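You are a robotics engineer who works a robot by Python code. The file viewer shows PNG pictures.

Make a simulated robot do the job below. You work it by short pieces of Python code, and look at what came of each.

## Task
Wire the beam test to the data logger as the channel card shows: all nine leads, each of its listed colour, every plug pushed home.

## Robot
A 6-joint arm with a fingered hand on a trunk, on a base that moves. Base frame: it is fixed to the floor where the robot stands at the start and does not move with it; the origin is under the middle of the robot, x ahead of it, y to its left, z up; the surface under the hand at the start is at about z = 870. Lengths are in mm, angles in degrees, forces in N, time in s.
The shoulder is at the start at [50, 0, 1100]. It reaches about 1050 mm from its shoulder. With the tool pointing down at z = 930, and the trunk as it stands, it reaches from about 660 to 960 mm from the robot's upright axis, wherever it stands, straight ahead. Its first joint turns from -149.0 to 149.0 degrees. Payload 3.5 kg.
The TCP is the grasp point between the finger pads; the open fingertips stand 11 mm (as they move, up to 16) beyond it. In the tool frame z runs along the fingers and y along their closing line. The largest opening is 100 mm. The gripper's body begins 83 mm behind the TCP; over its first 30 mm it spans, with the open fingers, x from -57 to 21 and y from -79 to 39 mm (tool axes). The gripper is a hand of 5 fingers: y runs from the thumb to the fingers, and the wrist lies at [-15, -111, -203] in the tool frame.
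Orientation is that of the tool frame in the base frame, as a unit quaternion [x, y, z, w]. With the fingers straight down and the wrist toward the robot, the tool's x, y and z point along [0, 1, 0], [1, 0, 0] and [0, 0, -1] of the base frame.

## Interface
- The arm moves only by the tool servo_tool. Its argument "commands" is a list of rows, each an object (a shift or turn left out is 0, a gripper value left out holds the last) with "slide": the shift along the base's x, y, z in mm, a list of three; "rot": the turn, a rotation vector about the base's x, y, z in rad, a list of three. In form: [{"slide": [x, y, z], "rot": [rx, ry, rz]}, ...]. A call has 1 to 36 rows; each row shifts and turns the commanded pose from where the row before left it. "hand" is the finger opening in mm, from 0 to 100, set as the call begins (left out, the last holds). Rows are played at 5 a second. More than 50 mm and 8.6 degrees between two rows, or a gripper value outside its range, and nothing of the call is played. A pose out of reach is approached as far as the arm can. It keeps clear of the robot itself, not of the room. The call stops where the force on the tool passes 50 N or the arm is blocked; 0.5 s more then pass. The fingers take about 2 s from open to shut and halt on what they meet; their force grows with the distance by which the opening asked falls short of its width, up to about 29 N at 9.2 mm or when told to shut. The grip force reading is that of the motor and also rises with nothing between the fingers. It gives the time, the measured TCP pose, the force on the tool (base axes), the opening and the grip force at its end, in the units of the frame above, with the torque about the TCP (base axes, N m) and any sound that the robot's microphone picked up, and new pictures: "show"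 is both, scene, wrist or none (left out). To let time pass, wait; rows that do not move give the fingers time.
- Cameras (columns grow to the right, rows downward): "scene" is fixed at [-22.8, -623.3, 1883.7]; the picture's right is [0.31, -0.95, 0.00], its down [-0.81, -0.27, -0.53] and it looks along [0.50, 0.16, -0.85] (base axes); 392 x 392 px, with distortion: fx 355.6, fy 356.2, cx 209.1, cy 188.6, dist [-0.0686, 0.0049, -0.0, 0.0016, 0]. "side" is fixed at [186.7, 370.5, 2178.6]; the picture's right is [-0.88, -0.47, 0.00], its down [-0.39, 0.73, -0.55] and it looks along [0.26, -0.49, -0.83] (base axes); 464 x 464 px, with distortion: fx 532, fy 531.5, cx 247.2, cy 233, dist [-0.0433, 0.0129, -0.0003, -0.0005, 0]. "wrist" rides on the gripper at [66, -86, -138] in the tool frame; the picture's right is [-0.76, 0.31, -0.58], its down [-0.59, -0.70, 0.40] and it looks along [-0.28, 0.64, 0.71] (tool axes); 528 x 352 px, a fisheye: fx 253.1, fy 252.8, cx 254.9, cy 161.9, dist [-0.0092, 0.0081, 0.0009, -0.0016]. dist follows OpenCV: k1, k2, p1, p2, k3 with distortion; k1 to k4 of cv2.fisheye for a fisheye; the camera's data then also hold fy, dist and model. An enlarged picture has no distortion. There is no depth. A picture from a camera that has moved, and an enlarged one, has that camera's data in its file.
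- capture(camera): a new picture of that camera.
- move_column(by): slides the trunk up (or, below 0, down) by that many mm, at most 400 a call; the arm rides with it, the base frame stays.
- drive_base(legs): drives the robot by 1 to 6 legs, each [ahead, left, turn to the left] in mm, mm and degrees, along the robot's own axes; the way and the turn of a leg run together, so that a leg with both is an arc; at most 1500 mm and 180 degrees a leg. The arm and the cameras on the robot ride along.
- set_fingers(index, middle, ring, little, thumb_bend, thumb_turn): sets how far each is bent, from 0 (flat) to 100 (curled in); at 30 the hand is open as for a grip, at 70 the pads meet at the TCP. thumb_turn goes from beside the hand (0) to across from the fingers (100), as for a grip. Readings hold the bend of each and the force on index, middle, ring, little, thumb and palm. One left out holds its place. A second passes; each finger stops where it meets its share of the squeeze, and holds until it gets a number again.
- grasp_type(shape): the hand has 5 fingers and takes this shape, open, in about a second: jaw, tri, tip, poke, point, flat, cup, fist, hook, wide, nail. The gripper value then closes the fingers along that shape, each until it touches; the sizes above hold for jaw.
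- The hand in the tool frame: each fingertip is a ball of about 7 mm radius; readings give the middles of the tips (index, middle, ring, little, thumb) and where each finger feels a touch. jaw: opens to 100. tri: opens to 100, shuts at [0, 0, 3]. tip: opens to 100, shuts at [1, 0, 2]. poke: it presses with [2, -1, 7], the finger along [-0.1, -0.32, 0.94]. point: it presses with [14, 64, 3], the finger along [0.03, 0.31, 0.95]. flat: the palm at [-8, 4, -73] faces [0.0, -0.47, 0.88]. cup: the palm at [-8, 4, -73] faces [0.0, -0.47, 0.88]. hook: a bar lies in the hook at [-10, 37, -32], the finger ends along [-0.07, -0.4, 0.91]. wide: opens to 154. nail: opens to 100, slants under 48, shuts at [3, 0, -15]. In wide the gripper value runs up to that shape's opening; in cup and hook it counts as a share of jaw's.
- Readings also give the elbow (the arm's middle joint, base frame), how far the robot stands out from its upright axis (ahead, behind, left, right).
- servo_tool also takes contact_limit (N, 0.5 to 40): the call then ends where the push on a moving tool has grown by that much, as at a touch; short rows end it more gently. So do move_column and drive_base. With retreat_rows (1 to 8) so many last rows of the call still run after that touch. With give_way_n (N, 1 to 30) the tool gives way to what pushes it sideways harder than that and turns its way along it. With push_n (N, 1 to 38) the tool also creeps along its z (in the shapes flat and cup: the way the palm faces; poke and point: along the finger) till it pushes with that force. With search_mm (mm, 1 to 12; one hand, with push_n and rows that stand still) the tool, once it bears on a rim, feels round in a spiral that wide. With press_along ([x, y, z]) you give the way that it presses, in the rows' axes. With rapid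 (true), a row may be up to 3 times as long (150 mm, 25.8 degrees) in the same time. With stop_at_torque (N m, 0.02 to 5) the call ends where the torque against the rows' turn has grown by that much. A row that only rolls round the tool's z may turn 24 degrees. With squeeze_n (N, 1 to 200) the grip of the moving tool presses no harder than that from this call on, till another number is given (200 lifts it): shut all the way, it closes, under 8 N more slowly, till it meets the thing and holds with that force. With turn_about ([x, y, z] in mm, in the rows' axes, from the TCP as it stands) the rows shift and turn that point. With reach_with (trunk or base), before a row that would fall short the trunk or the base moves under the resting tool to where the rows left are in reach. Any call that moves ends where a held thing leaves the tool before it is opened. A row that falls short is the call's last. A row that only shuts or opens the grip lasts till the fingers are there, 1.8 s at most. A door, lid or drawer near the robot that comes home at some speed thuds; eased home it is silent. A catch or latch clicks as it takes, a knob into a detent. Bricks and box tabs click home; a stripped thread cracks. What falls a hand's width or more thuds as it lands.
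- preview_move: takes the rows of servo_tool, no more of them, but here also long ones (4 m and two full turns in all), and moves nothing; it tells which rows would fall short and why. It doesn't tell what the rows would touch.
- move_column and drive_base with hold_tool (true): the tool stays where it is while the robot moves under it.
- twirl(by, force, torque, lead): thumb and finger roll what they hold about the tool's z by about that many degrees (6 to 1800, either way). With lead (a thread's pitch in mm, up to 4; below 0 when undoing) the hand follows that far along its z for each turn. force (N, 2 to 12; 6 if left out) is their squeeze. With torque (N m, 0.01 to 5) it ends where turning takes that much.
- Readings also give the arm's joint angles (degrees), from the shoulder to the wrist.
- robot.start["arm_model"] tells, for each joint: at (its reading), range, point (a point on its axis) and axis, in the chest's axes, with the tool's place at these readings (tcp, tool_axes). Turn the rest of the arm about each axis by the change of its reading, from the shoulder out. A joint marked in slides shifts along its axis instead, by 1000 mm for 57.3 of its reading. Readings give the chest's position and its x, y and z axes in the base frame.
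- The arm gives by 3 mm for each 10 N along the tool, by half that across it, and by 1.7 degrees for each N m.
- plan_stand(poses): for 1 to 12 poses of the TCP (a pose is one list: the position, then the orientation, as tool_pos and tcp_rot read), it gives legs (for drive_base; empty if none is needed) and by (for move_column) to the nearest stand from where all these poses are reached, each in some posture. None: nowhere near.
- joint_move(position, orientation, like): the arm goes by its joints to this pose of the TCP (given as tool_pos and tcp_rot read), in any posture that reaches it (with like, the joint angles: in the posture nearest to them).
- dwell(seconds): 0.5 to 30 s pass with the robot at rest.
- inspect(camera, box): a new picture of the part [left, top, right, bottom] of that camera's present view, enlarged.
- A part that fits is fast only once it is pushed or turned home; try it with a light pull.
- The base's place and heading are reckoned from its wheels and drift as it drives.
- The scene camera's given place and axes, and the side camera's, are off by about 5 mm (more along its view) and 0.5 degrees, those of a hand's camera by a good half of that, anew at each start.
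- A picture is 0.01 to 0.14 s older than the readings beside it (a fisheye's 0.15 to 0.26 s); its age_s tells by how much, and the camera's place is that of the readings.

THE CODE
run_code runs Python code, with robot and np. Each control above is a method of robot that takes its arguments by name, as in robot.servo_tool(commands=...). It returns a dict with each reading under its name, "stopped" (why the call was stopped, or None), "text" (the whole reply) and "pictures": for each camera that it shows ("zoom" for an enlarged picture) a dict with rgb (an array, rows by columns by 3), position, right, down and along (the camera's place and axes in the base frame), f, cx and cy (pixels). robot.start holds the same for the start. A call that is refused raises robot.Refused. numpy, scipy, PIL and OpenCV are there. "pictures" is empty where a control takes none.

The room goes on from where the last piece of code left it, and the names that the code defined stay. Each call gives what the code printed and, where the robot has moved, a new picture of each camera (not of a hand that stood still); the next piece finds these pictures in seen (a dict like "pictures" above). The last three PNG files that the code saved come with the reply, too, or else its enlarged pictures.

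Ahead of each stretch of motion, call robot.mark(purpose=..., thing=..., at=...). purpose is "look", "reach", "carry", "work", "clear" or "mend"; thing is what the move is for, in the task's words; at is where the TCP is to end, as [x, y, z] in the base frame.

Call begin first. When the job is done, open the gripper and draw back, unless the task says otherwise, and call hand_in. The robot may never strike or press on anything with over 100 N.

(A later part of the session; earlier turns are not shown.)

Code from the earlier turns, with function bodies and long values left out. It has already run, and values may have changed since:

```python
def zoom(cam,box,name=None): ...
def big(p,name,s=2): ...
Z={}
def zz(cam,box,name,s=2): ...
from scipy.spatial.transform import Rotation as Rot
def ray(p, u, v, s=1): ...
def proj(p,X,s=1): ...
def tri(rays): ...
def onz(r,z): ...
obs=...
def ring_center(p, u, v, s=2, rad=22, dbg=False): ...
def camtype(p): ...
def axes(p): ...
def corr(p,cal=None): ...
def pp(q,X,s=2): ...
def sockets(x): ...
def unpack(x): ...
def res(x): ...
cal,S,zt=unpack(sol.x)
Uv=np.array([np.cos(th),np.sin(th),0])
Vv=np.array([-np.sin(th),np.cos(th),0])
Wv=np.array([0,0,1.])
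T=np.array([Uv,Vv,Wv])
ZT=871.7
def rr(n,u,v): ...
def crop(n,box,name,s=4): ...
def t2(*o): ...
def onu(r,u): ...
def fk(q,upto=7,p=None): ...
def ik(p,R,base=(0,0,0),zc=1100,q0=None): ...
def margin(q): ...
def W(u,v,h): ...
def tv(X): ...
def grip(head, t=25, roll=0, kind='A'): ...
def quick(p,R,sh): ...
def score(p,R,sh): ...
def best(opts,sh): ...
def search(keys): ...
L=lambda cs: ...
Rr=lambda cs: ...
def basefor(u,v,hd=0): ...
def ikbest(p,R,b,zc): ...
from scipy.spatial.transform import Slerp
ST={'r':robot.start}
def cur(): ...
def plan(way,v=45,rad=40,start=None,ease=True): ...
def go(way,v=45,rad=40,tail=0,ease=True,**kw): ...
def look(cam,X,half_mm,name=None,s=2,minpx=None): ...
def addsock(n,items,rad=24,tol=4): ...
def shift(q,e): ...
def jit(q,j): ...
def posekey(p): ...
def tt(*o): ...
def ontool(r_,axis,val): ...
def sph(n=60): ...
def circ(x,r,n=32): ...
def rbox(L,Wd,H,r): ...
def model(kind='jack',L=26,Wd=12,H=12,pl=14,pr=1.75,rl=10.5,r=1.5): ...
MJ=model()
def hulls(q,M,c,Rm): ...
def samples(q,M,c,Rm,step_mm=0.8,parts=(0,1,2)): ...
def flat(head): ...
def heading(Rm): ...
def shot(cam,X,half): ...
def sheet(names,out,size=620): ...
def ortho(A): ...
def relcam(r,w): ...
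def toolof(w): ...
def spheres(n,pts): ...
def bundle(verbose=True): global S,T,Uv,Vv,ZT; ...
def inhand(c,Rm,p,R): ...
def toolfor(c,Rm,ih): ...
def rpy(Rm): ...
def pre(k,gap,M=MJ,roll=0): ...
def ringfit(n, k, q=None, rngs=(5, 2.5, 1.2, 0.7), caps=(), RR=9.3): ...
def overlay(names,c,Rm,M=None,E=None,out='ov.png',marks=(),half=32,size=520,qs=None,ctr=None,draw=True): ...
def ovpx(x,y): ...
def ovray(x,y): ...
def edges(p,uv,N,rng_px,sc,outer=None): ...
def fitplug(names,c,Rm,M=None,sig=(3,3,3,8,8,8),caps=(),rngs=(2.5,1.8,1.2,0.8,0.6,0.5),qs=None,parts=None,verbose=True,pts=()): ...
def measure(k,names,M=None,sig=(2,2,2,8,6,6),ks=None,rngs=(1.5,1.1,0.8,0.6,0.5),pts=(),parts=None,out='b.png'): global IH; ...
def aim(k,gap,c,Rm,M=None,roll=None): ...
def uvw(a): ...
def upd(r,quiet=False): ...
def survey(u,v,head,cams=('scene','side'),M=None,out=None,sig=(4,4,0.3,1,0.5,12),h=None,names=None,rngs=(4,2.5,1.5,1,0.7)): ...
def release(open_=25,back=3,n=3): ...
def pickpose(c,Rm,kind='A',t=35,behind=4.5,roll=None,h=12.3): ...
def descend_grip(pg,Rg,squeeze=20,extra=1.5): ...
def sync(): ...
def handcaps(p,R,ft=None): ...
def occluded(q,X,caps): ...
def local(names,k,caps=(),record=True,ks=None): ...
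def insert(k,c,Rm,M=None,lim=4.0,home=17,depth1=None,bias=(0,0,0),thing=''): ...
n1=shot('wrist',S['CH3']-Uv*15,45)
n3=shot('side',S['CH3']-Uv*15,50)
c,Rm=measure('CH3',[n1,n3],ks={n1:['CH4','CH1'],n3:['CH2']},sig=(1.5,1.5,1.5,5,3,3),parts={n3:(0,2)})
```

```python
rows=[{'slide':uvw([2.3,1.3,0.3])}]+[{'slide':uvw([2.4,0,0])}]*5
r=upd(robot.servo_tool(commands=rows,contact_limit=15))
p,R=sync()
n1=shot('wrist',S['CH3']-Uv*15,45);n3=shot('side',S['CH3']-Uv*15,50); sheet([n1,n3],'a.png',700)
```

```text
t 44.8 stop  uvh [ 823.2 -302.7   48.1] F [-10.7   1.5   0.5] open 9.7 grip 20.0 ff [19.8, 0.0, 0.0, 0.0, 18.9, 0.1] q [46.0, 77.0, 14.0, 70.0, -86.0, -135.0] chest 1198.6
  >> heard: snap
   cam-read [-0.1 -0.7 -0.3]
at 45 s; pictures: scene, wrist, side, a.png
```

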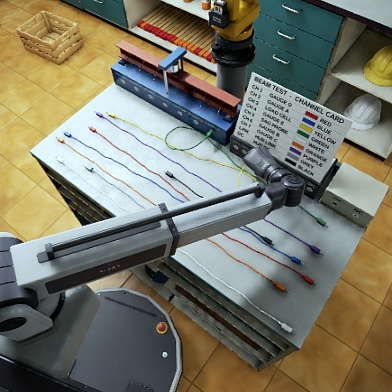

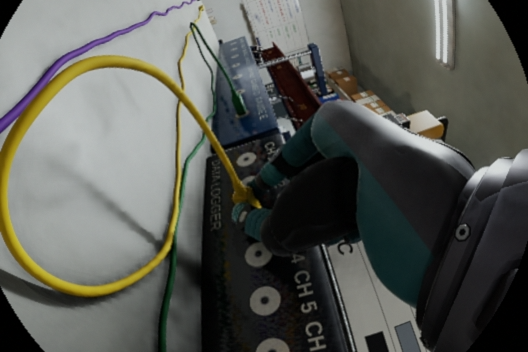

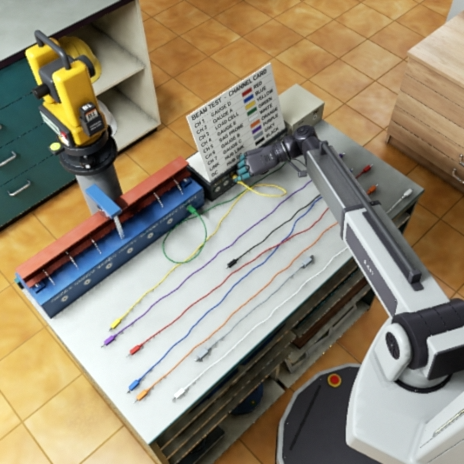

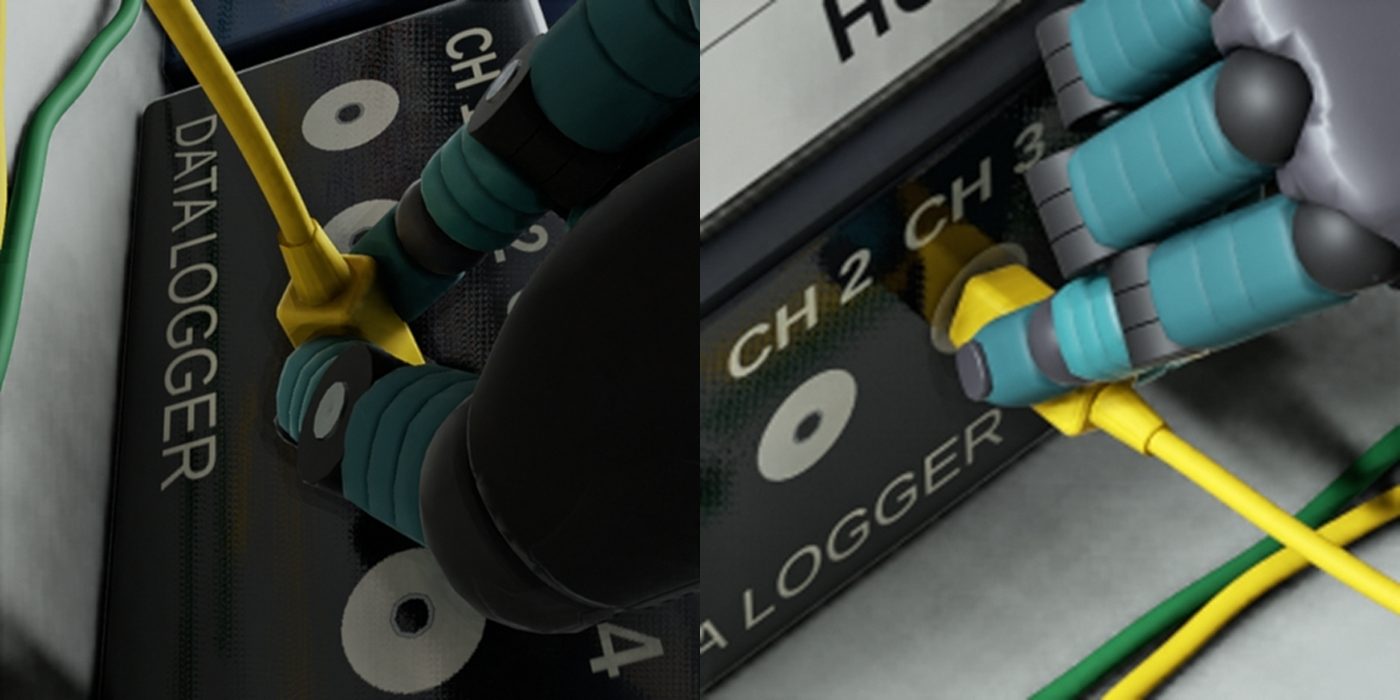

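```python
n=shot('scene',W(760,-560,0),130); big(Z[n],'c.png')
cG,RG=survey(781,-592,-96,cams=('scene',),out='b.png',sig=(6,6,0.3,1,0.5,12),rngs=(6,4,2.5,1.5,1,0.7))
```

```text
fit [186] med 0.41 dx [ 0.85 -0.5  -0.  ] [ 0.5 -0.1  0.2]
plug [ 780.4 -592.8    6. ] [-95.8   0.1   0.5]
at 45 s; pictures: c.png, b.png
```

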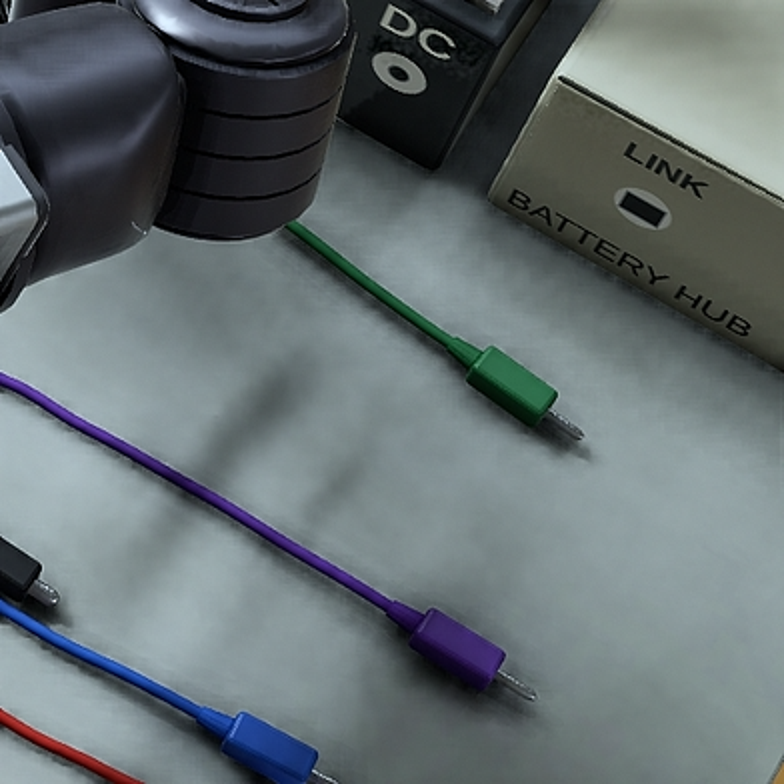

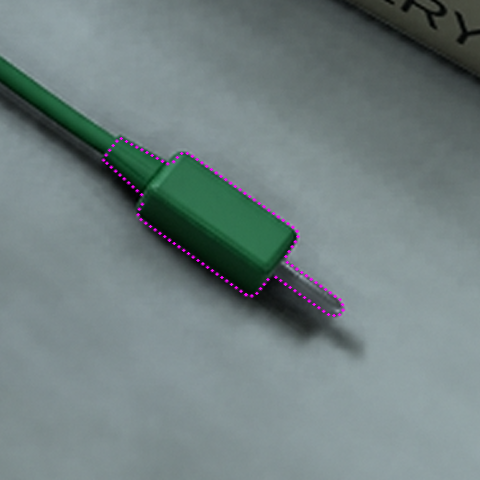

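```python
def plan(way,v=45,rad=40,start=None,ease=True):
    p,R=start or cur()
    Ps=[p]+[np.array(w[0],float) for w in way]; Rs=[R]+[w[1] for w in way]
    n=len(Ps); sl=Slerp(np.arange(n),Rot.from_matrix(np.array(Rs)))
    Q=np.c_[np.array(Ps),np.arange(n)]
    pts=[Q[0]]
    for i in range(1,n-1):
        a=np.linalg.norm(Ps[i]-Ps[i-1])+1e-6;b=np.linalg.norm(Ps[i+1]-Ps[i])+1e-6
        A=Q[i]+(Q[i-1]-Q[i])*min(rad/a,0.5);B=Q[i]+(Q[i+1]-Q[i])*min(rad/b,0.5)
        last=pts[-1]
        pts+=[last+(A-last)*s for s in np.linspace(0,1,30)[1:]]
        pts+=[(1-s)**2*A+2*s*(1-s)*Q[i]+s*s*B for s in np.linspace(0,1,30)[1:]]
    last=pts[-1]; pts+=[last+(Q[-1]-last)*s for s in np.linspace(0,1,30)[1:]]
    pts=np.array(pts); Rr_=sl(np.clip(pts[:,3],0,n-1))
    ds=np.maximum(np.linalg.norm(np.diff(pts[:,:3],axis=0),axis=1),np.degrees((Rr_[1:]*Rr_[:-1].inv()).magnitude())*5.8)+1e-9
    s=np.r_[0,np.cumsum(ds)]; Lg=s[-1]; m=1
    up=[0.25,0.55,0.85]; dn=[0.07,0.2,0.4,0.65,0.88] if v>20 else [0.3,0.7]
    while True:
        w=np.array([min(up[i] if i<3 else 1,dn[m-1-i] if m-1-i<len(dn) else 1) for i in range(m)]) if ease else np.ones(m)
        if w.sum()*v>=Lg: break
        m+=1
    ss=np.r_[0,np.cumsum(w)]/w.sum()*Lg
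    X=np.array([np.interp(ss,s,pts[:,k]) for k in range(4)]).T; RR=sl(np.clip(X[:,3],0,n-1))
    return [{'slide':(X[i+1,:3]-X[i,:3]).tolist(),'rot':(RR[i+1]*RR[i].inv()).as_rotvec().tolist()} for i in range(m)]
def descend_grip(pg,Rg,squeeze=20):
    r=go([(pg+[0,0,5],Rg),(pg,Rg)],v=4.5,rad=3,ease=False,contact_limit=2.0)
    r=upd(robot.servo_tool(commands=[{'slide':[0,0,0]}],hand=0,squeeze_n=squeeze))
    print(r['touch'] if 'touch' in r else None,r['fingertips'][0],r['fingertips'][4]); return r
r=release(25,2.5,3)
p,R=cur(); upr=Rot.from_rotvec(Uv*np.radians(28)).apply(Wv)
pg,Rg=pickpose(cG,RG,'B',behind=4.5,h=12.6)
way=[(p+upr*50-Uv*10,R),(W(770,-480,130),grip(-50,35,10,'B')),(pg+[0,0,70],Rg),(pg+[0,0,12],Rg)]
robot.mark(purpose='reach',thing='green lead, right plug',at=pg.tolist())
r=go(way,v=45,rad=50,tail=1)
p,R=sync()
n1=shot('wrist',cG,50);n2=shot('scene',cG,60)
c,Rm=survey(*tv(cG)[:2],heading(RG)[0],names=[n1],out='a.png',rngs=(3,2,1.2,0.8,0.6))
n3=shot('scene',W(760,-330,30),130); big(Z[n3],'b.png')
```

```text
t 45.9 stop  uvh [ 824.1 -303.6   47. ] F [-0.3 -0.2  0. ] open 24.5 grip 0.1 ff [0.0, 0.1, 0.1, 0.0, 0.1, 0.0] q [46.0, 77.0, 14.0, 70.0, -85.0, -135.0] chest 1197.8
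t 50.3 stop  uvh [ 780.2 -586.7   24. ] F [-1.  -0.3  0. ] open 25.4 grip 0.1 ff [0.0, 0.0, 0.0, 0.0, 0.0, 0.0] q [47.0, 80.0, 12.0, -20.0, -36.0, -24.0] chest 1197.9
   err [-0.2  0.6 -0.6] [-0.13  0.13  0.05]
   cam-read [0.5 0.4 0.4]
  fit [105] med 0.22 dx [-1.57 -1.76  0.12] [-0.5 -0.1 -1.2]
plug [ 778.8 -591.1    6.1] [-97.    0.1  -0.5]
at 50 s; pictures: scene, wrist, side, a.png, b.png
```

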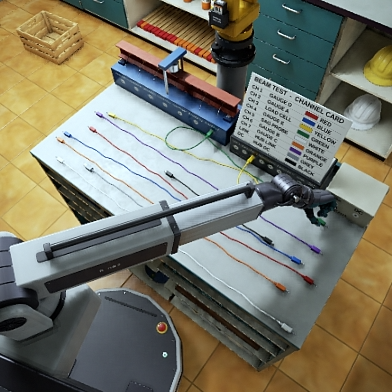

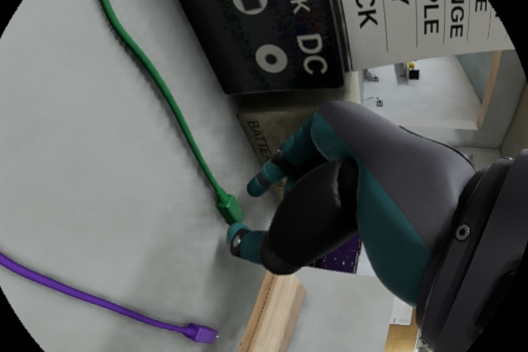

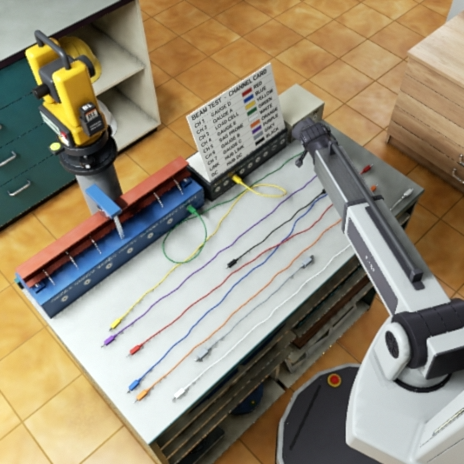

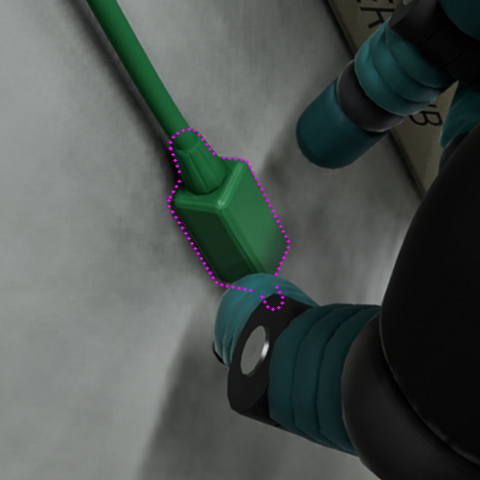

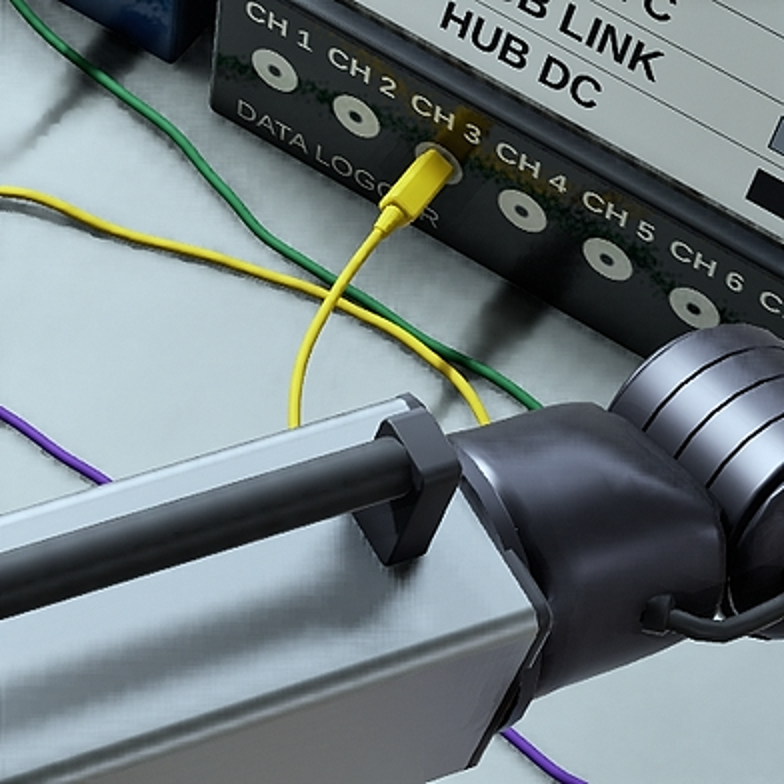

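```python
cm=(c+cG)/2; pg,Rg=pickpose(cm,Rm,'B',behind=4.5,h=12.6)
r=descend_grip(pg,Rg)
p,R=sync()
def guessIH(kind,t=35,behind=4.5,down=2.2,roll=None):
    ft=np.array(ST['r']['fingertips']); m=(ft[0]+ft[4])/2; roll=(3 if kind=='A' else -3) if roll is None else roll
    Rg=grip(0,t,roll,kind); Rp=Rg.T@flat(0); return m+Rp@np.array([behind,0,-down]),Rp
IH=guessIH('B'); print(IH[0])
pe,Re=pre('CH4',12,roll=26); print(tv(pe))
way=[(p+[0,0,35],R),(W(750,-560,105),grip(-70,35,0,'B')),(W(745,-420,110),grip(-10,35,20,'B')),(pe-Uv*20+[0,0,12],Re),(pe,Re)]
robot.mark(purpose='carry',thing='green lead, to CH 4',at=pe.tolist())
if r['gripper_force']>3:
    r=go(way,v=40,rad=50,tail=1); print(r['touch'],r['fingertips'][0],r['fingertips'][4])
    p,R=sync(); IH=guessIH('B')
    n1=shot('wrist',S['CH4']-Uv*25-Vv*15,58);n3=shot('side',S['CH4']-Uv*20,60)
    c,Rm=measure('CH4',[n1,n3],ks={n1:['CH5']},rngs=(2.5,1.8,1.2,0.8,0.6,0.5))
```

```text
t 51.4 stop  uvh [ 776.8 -586.2   11.3] F [0.7 0.4 1.8] open 25.4 grip 0.2 ff [0.7, 0.0, 0.0, 0.1, 0.1, 0.0] q [47.0, 78.0, 12.0, -22.0, -35.0, -21.0] chest 1197.9
   err [-2.9  0.3 -1.3] [-0.   -0.4   0.01]
t 52.9 stop  uvh [ 776.8 -586.1   11.7] F [-0.5 -0.6 -0.1] open 11.9 grip 14.5 ff [0.1, 0.1, 0.1, 0.0, 0.6, 0.0] q [47.0, 79.0, 12.0, -22.0, -35.0, -21.0] chest 1197.9
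[None, None, None, None, [2.5, -10.2, 11.9]] [0.8, 19.1, 3.9] [0.7, -8.5, 3.3]
   cam-read [1.2 0.  0.7]
[-1.68  5.42  7.98]
[ 794.42 -335.88   48.23]
t 57.8 stop  uvh [ 794.9 -336.2   49.2] F [-0.2  0.3  0.2] open 14.3 grip 8.7 ff [7.6, 0.1, 0.1, 0.0, 7.6, 0.1] q [49.0, 77.0, 13.0, 69.0, -87.0, -137.0] chest 1197.9
   err [ 0.5 -0.4  1. ] [ 0.18 -0.01  0.03]
[[0.2, 10.3, 3.2], None, None, None, [0.3, -1.4, 1.3]] [0.7, 15.1, 3.5] [0.5, -6.7, 1.7]
   cam-read [ 1.2  0.5 -0. ]
  ring wr47 CH5 [-0.73 -0.05] dr 0.21 72 0.07
  ring si48 CH4 [0.12 0.07] dr 0.28 72 0.66
  fit [65, 104] med 0.27 dx [-2.63  0.41 -0.1 ] [-3.6  0.3 -1. ]
tip - socket [-13.39  -1.08   1.06] yaw/pitch/roll [-0.6 -0.8 22.4] in hand [0.4 4.7 5.5] [-21.7   4.3  21.1]
at 58 s; pictures: scene, wrist, side, b.png
```

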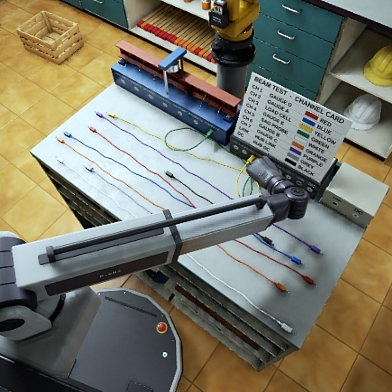

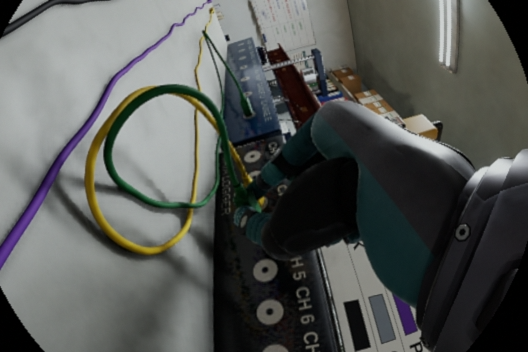

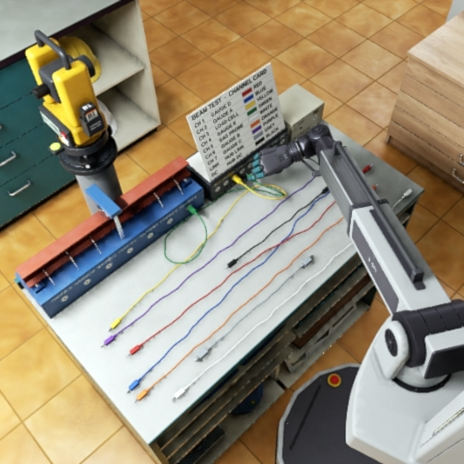

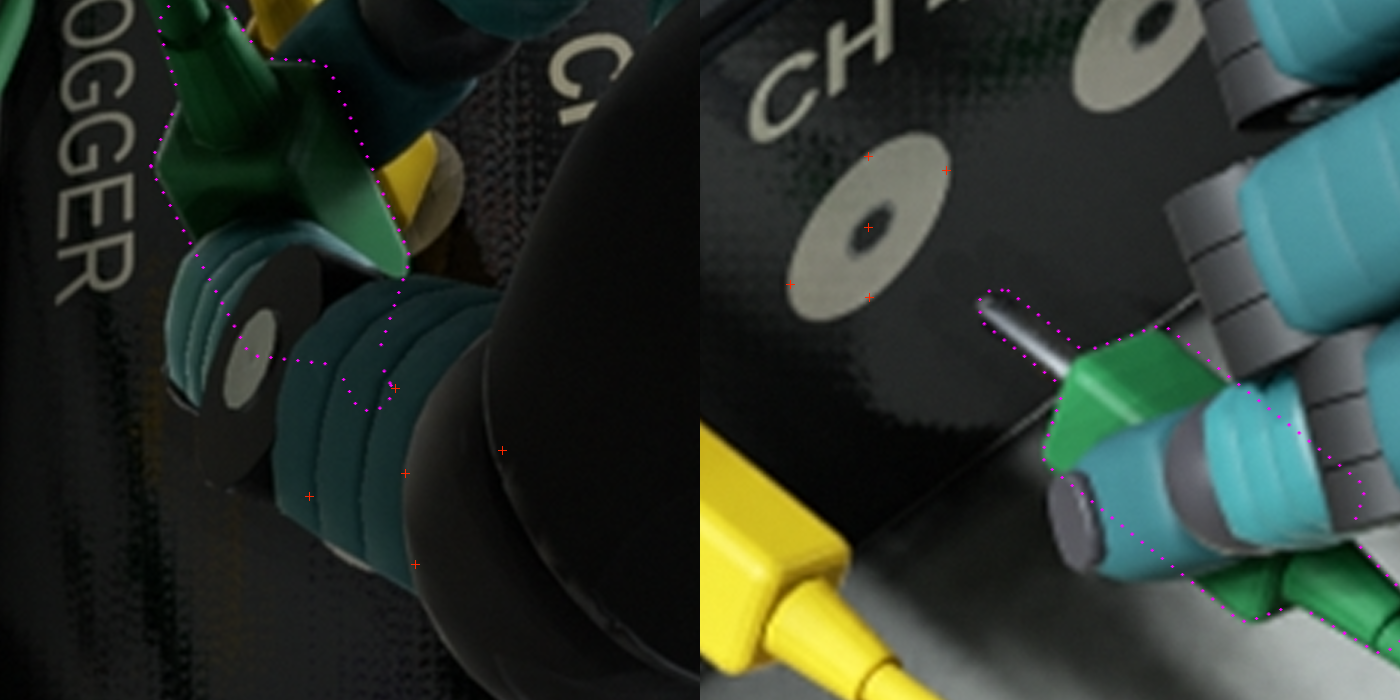

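```python
def insert(k,c,Rm,M=None,lim=5.5,home=15,depth1=None,bias=(0,0,0),thing='',roll=None):
    M=M or MJ; p,R=cur(); tip=c+Rm[:,0]*M['tip']; d=T@(S[k]-tip)+np.array(bias); depth1=depth1 or min(M['pl']*0.45,6.3)
    robot.mark(purpose='work',thing=thing or f'plug, push into {k}',at=(p+T.T@[d[0]+M['pl'],d[1],d[2]]).tolist())
    pa,Ra=aim(k,d[0],c,Rm,M,roll=roll); rv=Rot.from_matrix(Ra@R.T).as_rotvec(); s=pa-p+T.T@np.array(bias)
    a=max(d[0]-2,0); m=max(1,int(np.ceil(np.linalg.norm(s)/3)),int(np.ceil(np.degrees(np.linalg.norm(rv))/4)))
    rows=[{'slide':(s/m+Uv*a*0.35/m).tolist(),'rot':(rv/m).tolist()}]*m+[{'slide':(Uv*a*0.4).tolist()},{'slide':(Uv*a*0.25).tolist()}]
    rest=d[0]-a+depth1; n=int(np.ceil(rest/2.2)); rows+=[{'slide':(Uv*rest/n).tolist()}]*n
    r=upd(robot.servo_tool(commands=rows,contact_limit=lim)); F=T@np.array(r['force'])
    if r['stopped'] or -F[0]>lim-0.7: print('NOT IN'); return r
    rest=M['pl']-depth1+6.5; n=int(np.ceil(rest/2.5)); y=np.clip(F[1:]*0.5,-1.2,1.2)*(np.abs(F[1:])>1)
    rows=[{'slide':(Uv*rest/n+(T.T@np.r_[0,y] if i==0 else 0)).tolist()} for i in range(n)]
    r=upd(robot.servo_tool(commands=rows,contact_limit=home)); return r
r=insert('CH4',c,Rm,thing='green plug, push into CH 4')
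p,R=sync()
n1=shot('wrist',S['CH4']-Uv*15,45);n3=shot('side',S['CH4']-Uv*15,50); sheet([n1,n3],'a.png',700)
```

```text
t 59.7 stop  uvh [ 813.7 -336.2   48.2] F [-4.6  0.4  1.3] open 8.5 grip 20.2 ff [14.6, 0.0, 0.0, 0.1, 13.9, 0.0] q [48.0, 77.0, 14.0, 69.0, -87.0, -138.0] chest 1198.1
t 61.5 stop  uvh [ 825.2 -335.9   48.9] F [-15.7  -1.4   0. ] open 7.4 grip 20.1 ff [19.2, 0.1, 0.0, 0.0, 20.7, 0.1] q [48.0, 77.0, 15.0, 69.0, -86.0, -137.0] chest 1196.6
  >> heard: snap
   cam-read [-0.2  0.1  1.2]
at 62 s; pictures: scene, wrist, side, a.png
```

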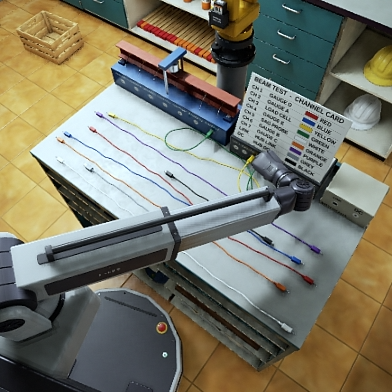

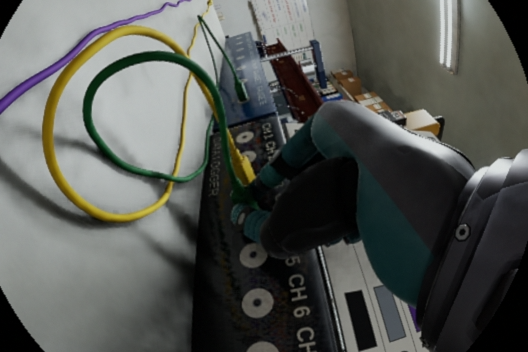

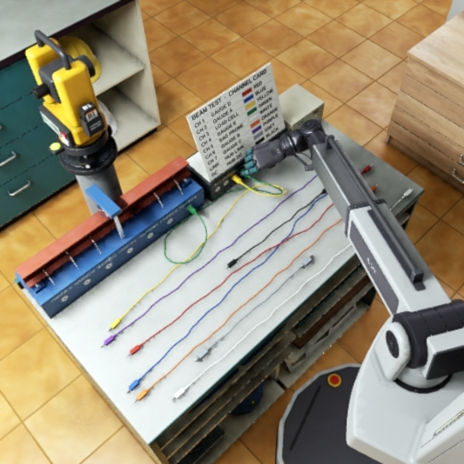

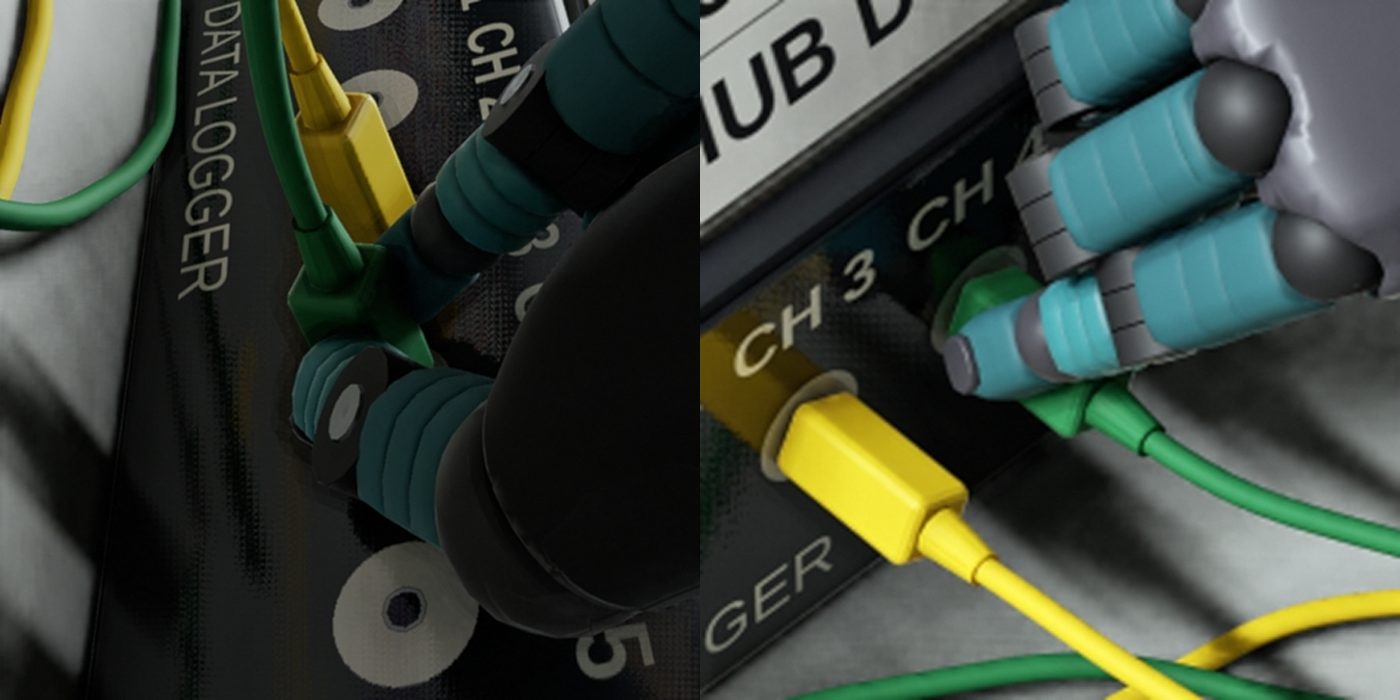

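```python
n=shot('side',W(700,250,0),140); big(Z[n],'c.png'); nL=n
n=shot('scene',W(720,0,0),420); big(Z[n],'a.png')
```

```text
at 62 s; pictures: c.png, a.png
```

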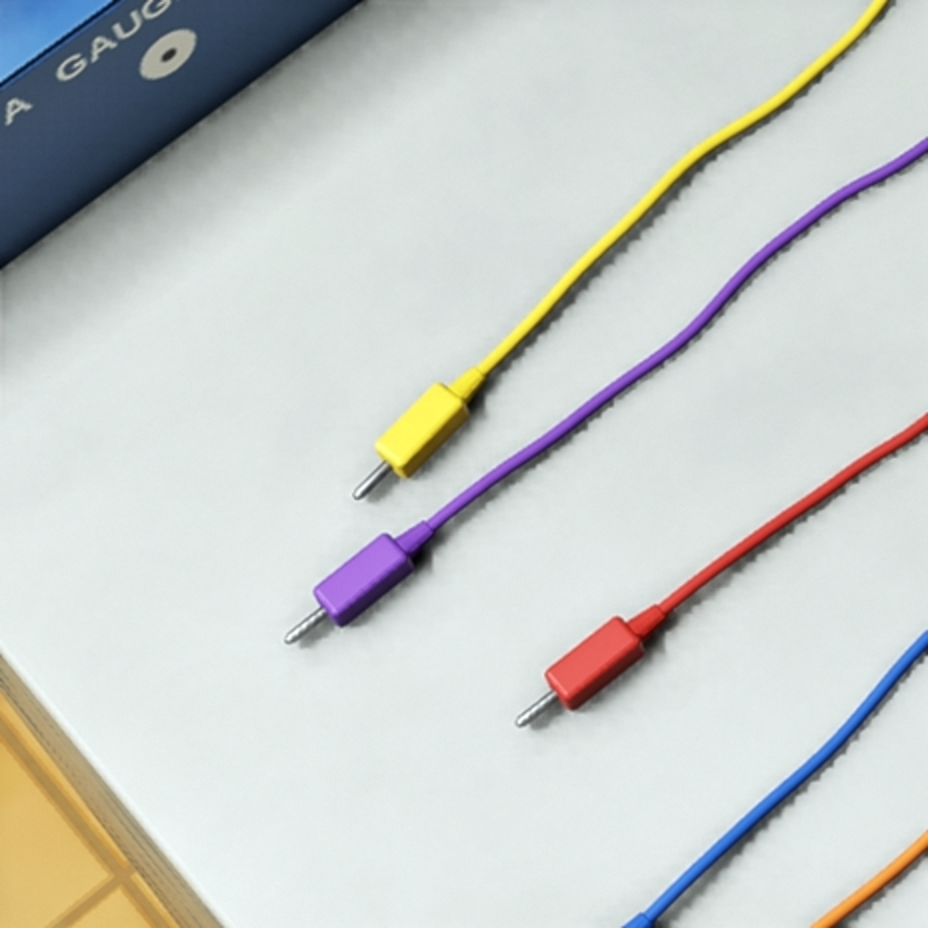

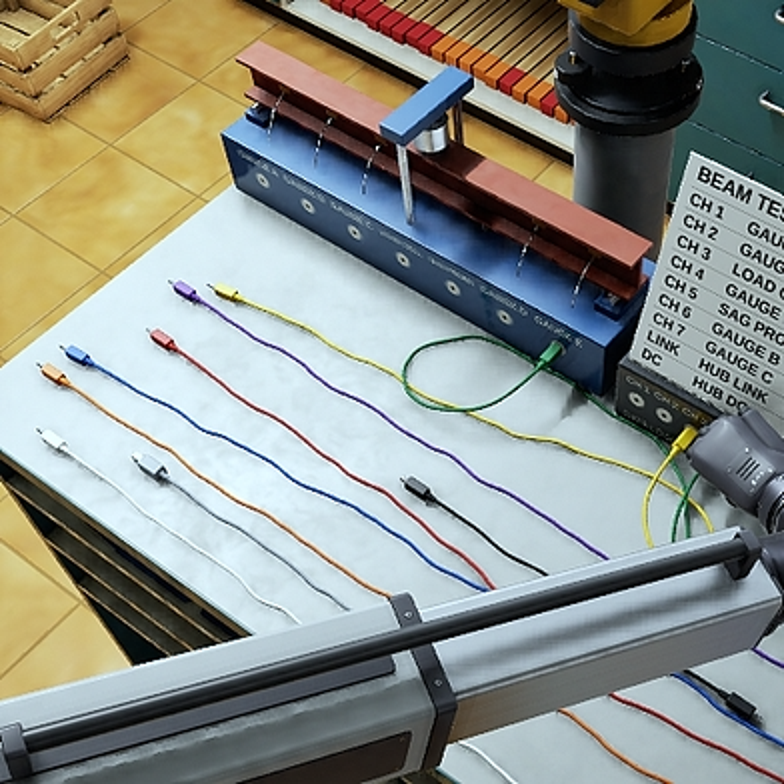

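```python
def seed(n,tip,rear,h=6):
    a=tv(onz(rr(n,*tip),ZT+h)); b=tv(onz(rr(n,*rear),ZT+h)); d=(a-b)[:2]; d/=np.linalg.norm(d); return a[:2],d
a,d=seed(nL,(355,497),(478,373)); c0=a-27*d
cY,RY=survey(*c0,np.degrees(np.arctan2(d[1],d[0])),out='a.png')
def rel(c,Rm,n,pts,h=2): return [(Rm.T@(onz(rr(n,*q),ZT+h)-c))[:2].round(1).tolist() for q in pts]
print(rel(cY,RY,nL,[(435,522),(470,494),(510,467),(550,440)]))
```

```text
fit [172, 202] med 0.23 dx [0.16 0.22 0.02] [-2.9 -0.1  0. ]
plug [714.7 254.7   6. ] [98.   0.1 -2.9]
[[17.2, 22.2], [4.7, 24.0], [-8.7, 27.2], [-22.1, 30.4]]
at 62 s; pictures: a.png
```

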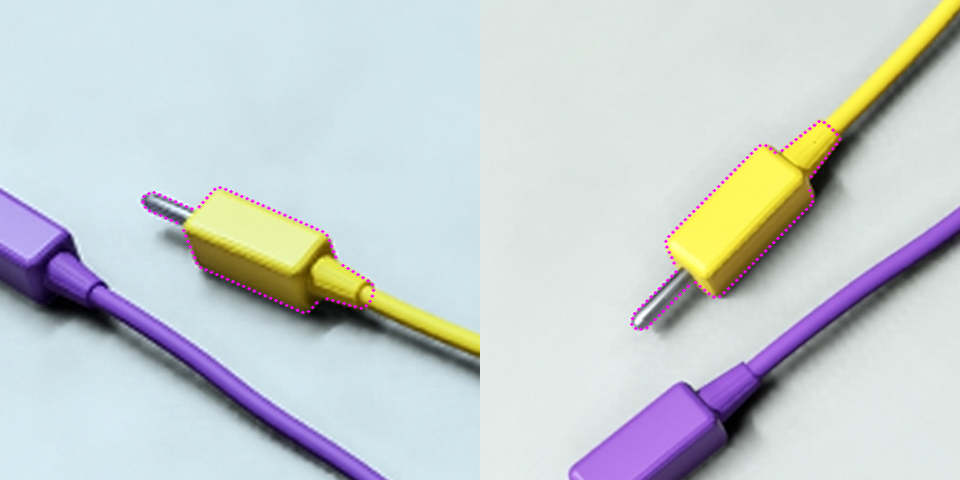

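```python
r=release(22,3,3)
p,R=cur(); upr=Rot.from_rotvec(Uv*np.radians(24)).apply(Wv)
pg,Rg=pickpose(cY,RY,'A',behind=4,h=12.8)
way=[(p+upr*55-Uv*10,R),(W(745,-150,150),grip(-20,15,10,'B')),(pg+T.T@[0,-40,85],Rg),(pg+[0,0,35],Rg),(pg+[0,0,12],Rg)]
robot.mark(purpose='reach',thing='yellow lead, left plug',at=pg.tolist())
r=go(way,v=48,rad=50,tail=1); print(r['fingertips'][0],r['fingertips'][4])
p,R=sync()
n1=shot('wrist',cY,50)
c,Rm=survey(*tv(cY)[:2],heading(RY)[0],names=[n1],out='a.png',rngs=(3,2,1.2,0.8,0.6))
n3=shot('scene',W(760,-330,30),130); big(Z[n3],'b.png')
```

```text
t 62.6 stop  uvh [ 826.1 -335.2   47.6] F [0.2 0.2 0.2] open 22.7 grip 0.1 ff [0.0, 0.0, 0.1, 0.0, 0.0, 0.0] q [48.0, 77.0, 15.0, 69.0, -86.0, -137.0] chest 1198.0
t 68.2 stop  uvh [714.5 248.7  23.9] F [-0.6 -0.6 -0.5] open 22.7 grip 0.0 ff [0.0, 0.0, 0.0, 0.0, 0.0, 0.1] q [-8.0, 76.0, 7.0, 28.0, -35.0, 13.0] chest 1197.4
   err [-0.5  0.5 -0.9] [-0.01 -0.21  0.11]
[0.0, 17.8, 4.6] [0.0, -18.8, 2.5]
   cam-read [ 0.1 -1.4  0.6]
  fit [136] med 0.24 dx [-2.46 -0.57 -0.06] [-1.   0.1 -0.4]
plug [715.6 252.3   5.9] [97.7 -0.1 -1. ]
at 68 s; pictures: scene, wrist, side, a.png, b.png
```

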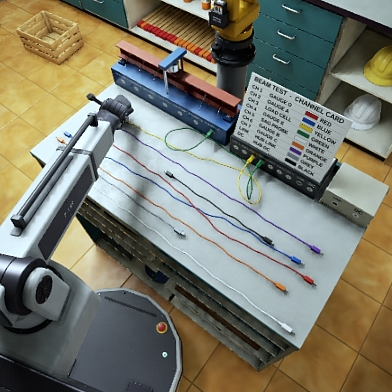

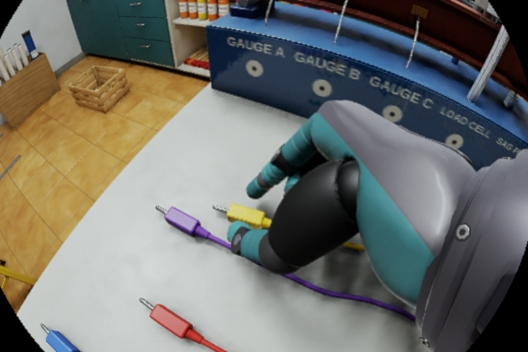

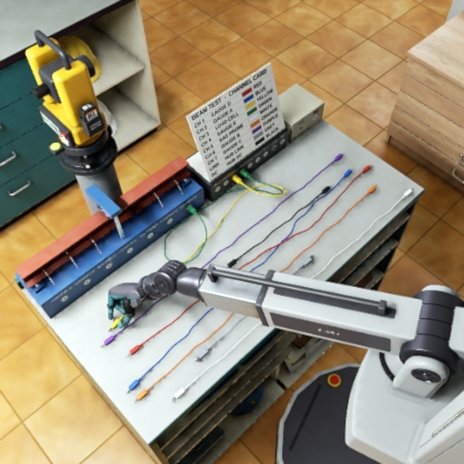

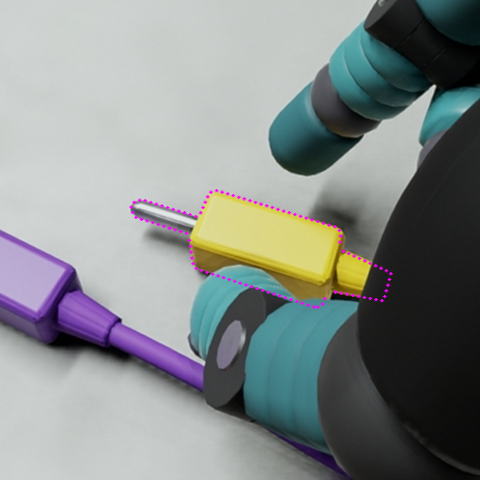

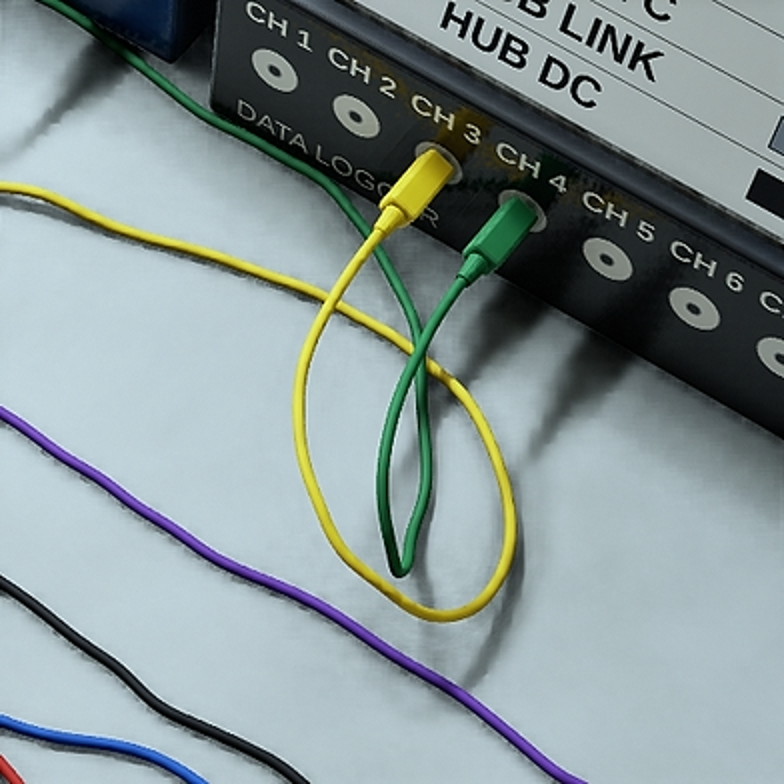

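```python
def descend_grip(pg,Rg,squeeze=20):
    r=go([(pg+[0,0,5],Rg),(pg,Rg)],v=4.5,rad=3,ease=False,contact_limit=2.0)
    r=upd(robot.servo_tool(commands=[{'slide':[0,0,0]}],hand=0,squeeze_n=squeeze))
    ff=r['finger forces']
    if min(ff[0],ff[4])<2.5: r=upd(robot.servo_tool(commands=[{'slide':[0,0,0]}]*2))
    print(r['touch'] if 'touch' in r else None,r['fingertips'][0],r['fingertips'][4]); ff=r['finger forces']; return min(ff[0],ff[4])>2
def carryA(k,mid,thing,roll=0,gap=13,M=None,kind='A',lift=35,v=42):
    global IH
    M=M or MJ; p,R=cur(); IH=guessIH(kind,behind=3.5,down=1.5)
    pe,Re=pre(k,gap,M=M,roll=roll)
    way=[(p+[0,0,lift],R)]+mid+[(pe-Uv*20+[0,0,10],Re),(pe,Re)]
    robot.mark(purpose='carry',thing=thing,at=pe.tolist())
    r=go(way,v=v,rad=50,tail=1); print(r.get('touch'),r['fingertips'][0],r['fingertips'][4])
    sync(); IH=guessIH(kind,behind=3.5,down=1.5); return r
pg,Rg=pickpose((2*c+cY)/3,Rm,'A',behind=4,h=12.8)
if descend_grip(pg,Rg):
    carryA('LOAD',[(W(735,200,100),grip(55,35,3))],'yellow lead, to LOAD CELL')
    n1=shot('wrist',S['LOAD']-Uv*25,45);n2=shot('scene',S['LOAD']-Uv*15,60)
    c,Rm=measure('LOAD',[n1,n2],rngs=(2.5,1.8,1.2,0.8,0.6,0.5))
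```

```text
t 69.2 stop  uvh [715.3 247.1  12.8] F [0.4 0.1 0.4] open 22.7 grip 0.0 ff [0.0, 0.0, 0.1, 0.1, 0.1, 0.0] q [-8.0, 76.0, 7.0, 28.0, -34.0, 14.0] chest 1197.4
   err [-0.3  0.6  0. ] [-0.29 -0.02 -0.05]
t 71.1 stop  uvh [715.2 247.2  12.7] F [ 0.3  0.1 -0.5] open 8.2 grip 20.0 ff [16.7, 0.0, 0.0, 0.0, 16.7, 0.0] q [-8.0, 76.0, 7.0, 27.0, -34.0, 14.0] chest 1197.4
[[0.2, 9.0, 3.0], None, None, None, [1.7, -3.0, 2.2]] [0.1, 12.4, 2.7] [-0.1, -6.8, 1.2]
t 75.6 stop  uvh [803.2 100.6  48.1] F [0.4 0.3 0.4] open 7.7 grip 20.2 ff [17.1, 0.0, 0.0, 0.0, 17.1, 0.1] q [-14.0, 80.0, 12.0, -48.0, -78.0, 144.0] chest 1197.4
   err [-0.1  0.8 -0.5] [-0.04 -0.38  0.14]
[[1.3, 9.0, 2.5], None, None, None, [0.7, -3.2, 2.3]] [0.1, 12.4, 2.7] [0.1, -7.4, 2.1]
   cam-read [0.9 1.  1. ]
  ring wr57 LOAD [-0.77 -0.65] dr 0.33 72 0.45
  ring sc58 LOAD [0.25 0.23] dr 0.25 72 0.24
  fit [106, 39] med 0.22 dx [ 0.91  0.17 -3.48] [-4.4 -0.9  4.4]
tip - socket [-11.03   4.57  -2.75] yaw/pitch/roll [ 4.8  1.  -4.5] in hand [0.9 2.6 9. ] [23.1  0.5 24.2]
at 76 s; pictures: scene, wrist, side, b.png
```

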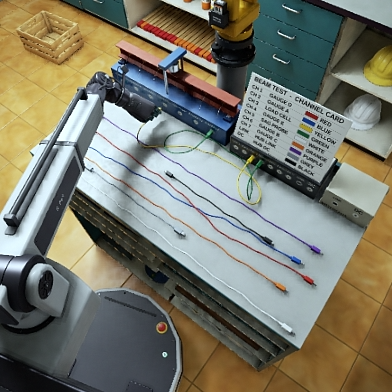

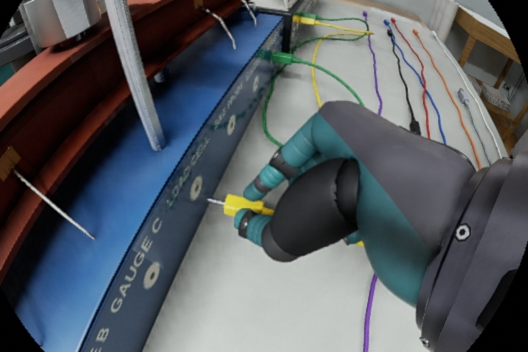

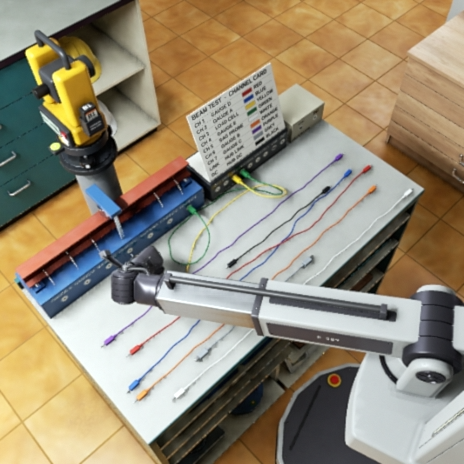

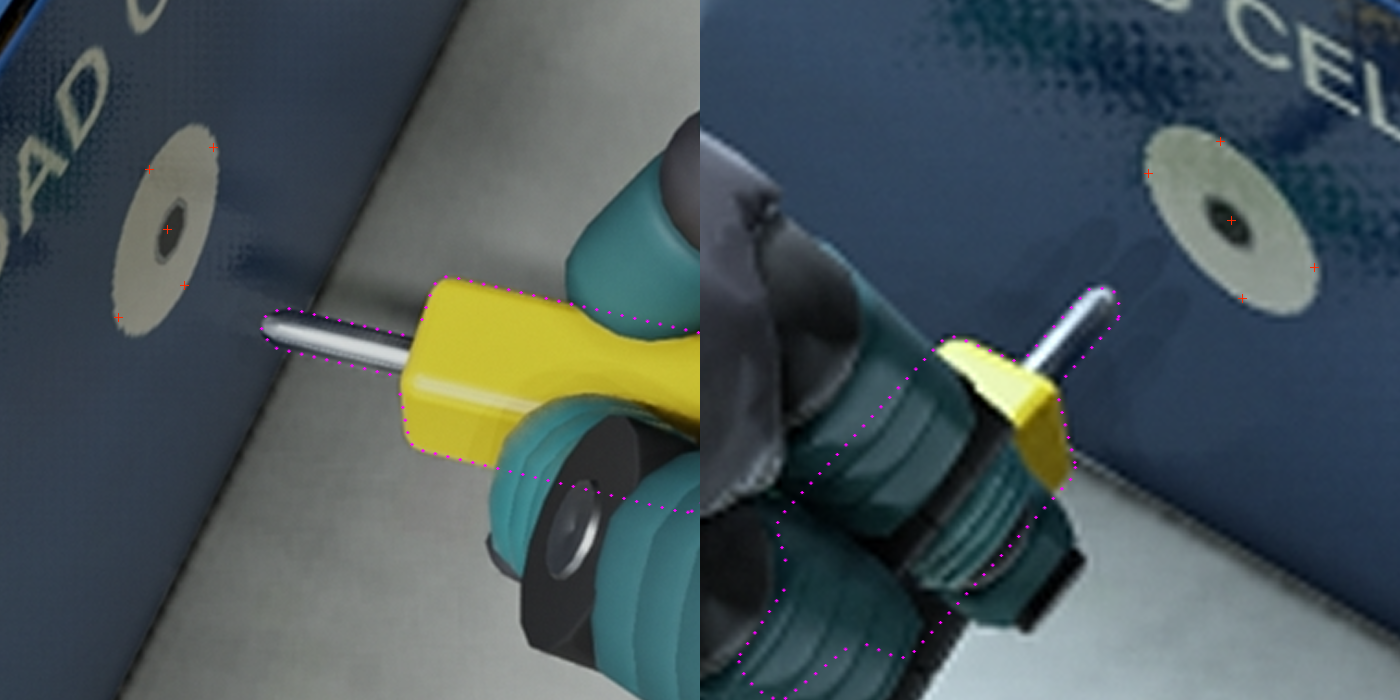

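```python
r=insert('LOAD',c,Rm,thing='yellow plug, push into LOAD CELL')
p,R=sync()
n1=shot('wrist',S['LOAD']-Uv*15,40);n2=shot('scene',S['LOAD']-Uv*15,50); sheet([n1,n2],'a.png',600)
```

```text
t 77.6 stop  uvh [818.5  97.6  52.5] F [-3.4 -0.3 -0.1] open 7.8 grip 20.1 ff [17.2, 0.1, 0.0, 0.0, 17.6, 0.0] q [-13.0, 81.0, 13.0, -47.0, -82.0, 145.0] chest 1197.4
t 79.5 stop stopped in row 6: the force on the tool changed by as much a uvh [829.5  98.   52.6] F [-3.5  1.3  0. ] open 8.5 grip 20.0 ff [17.5, 0.0, 0.0, 0.0, 18.7, 0.0] q [-12.0, 81.0, 14.0, -46.0, -82.0, 145.0] chest 1197.3
   cam-read [-0.4  0.1  0.7]
at 80 s; pictures: scene, wrist, side, a.png
```

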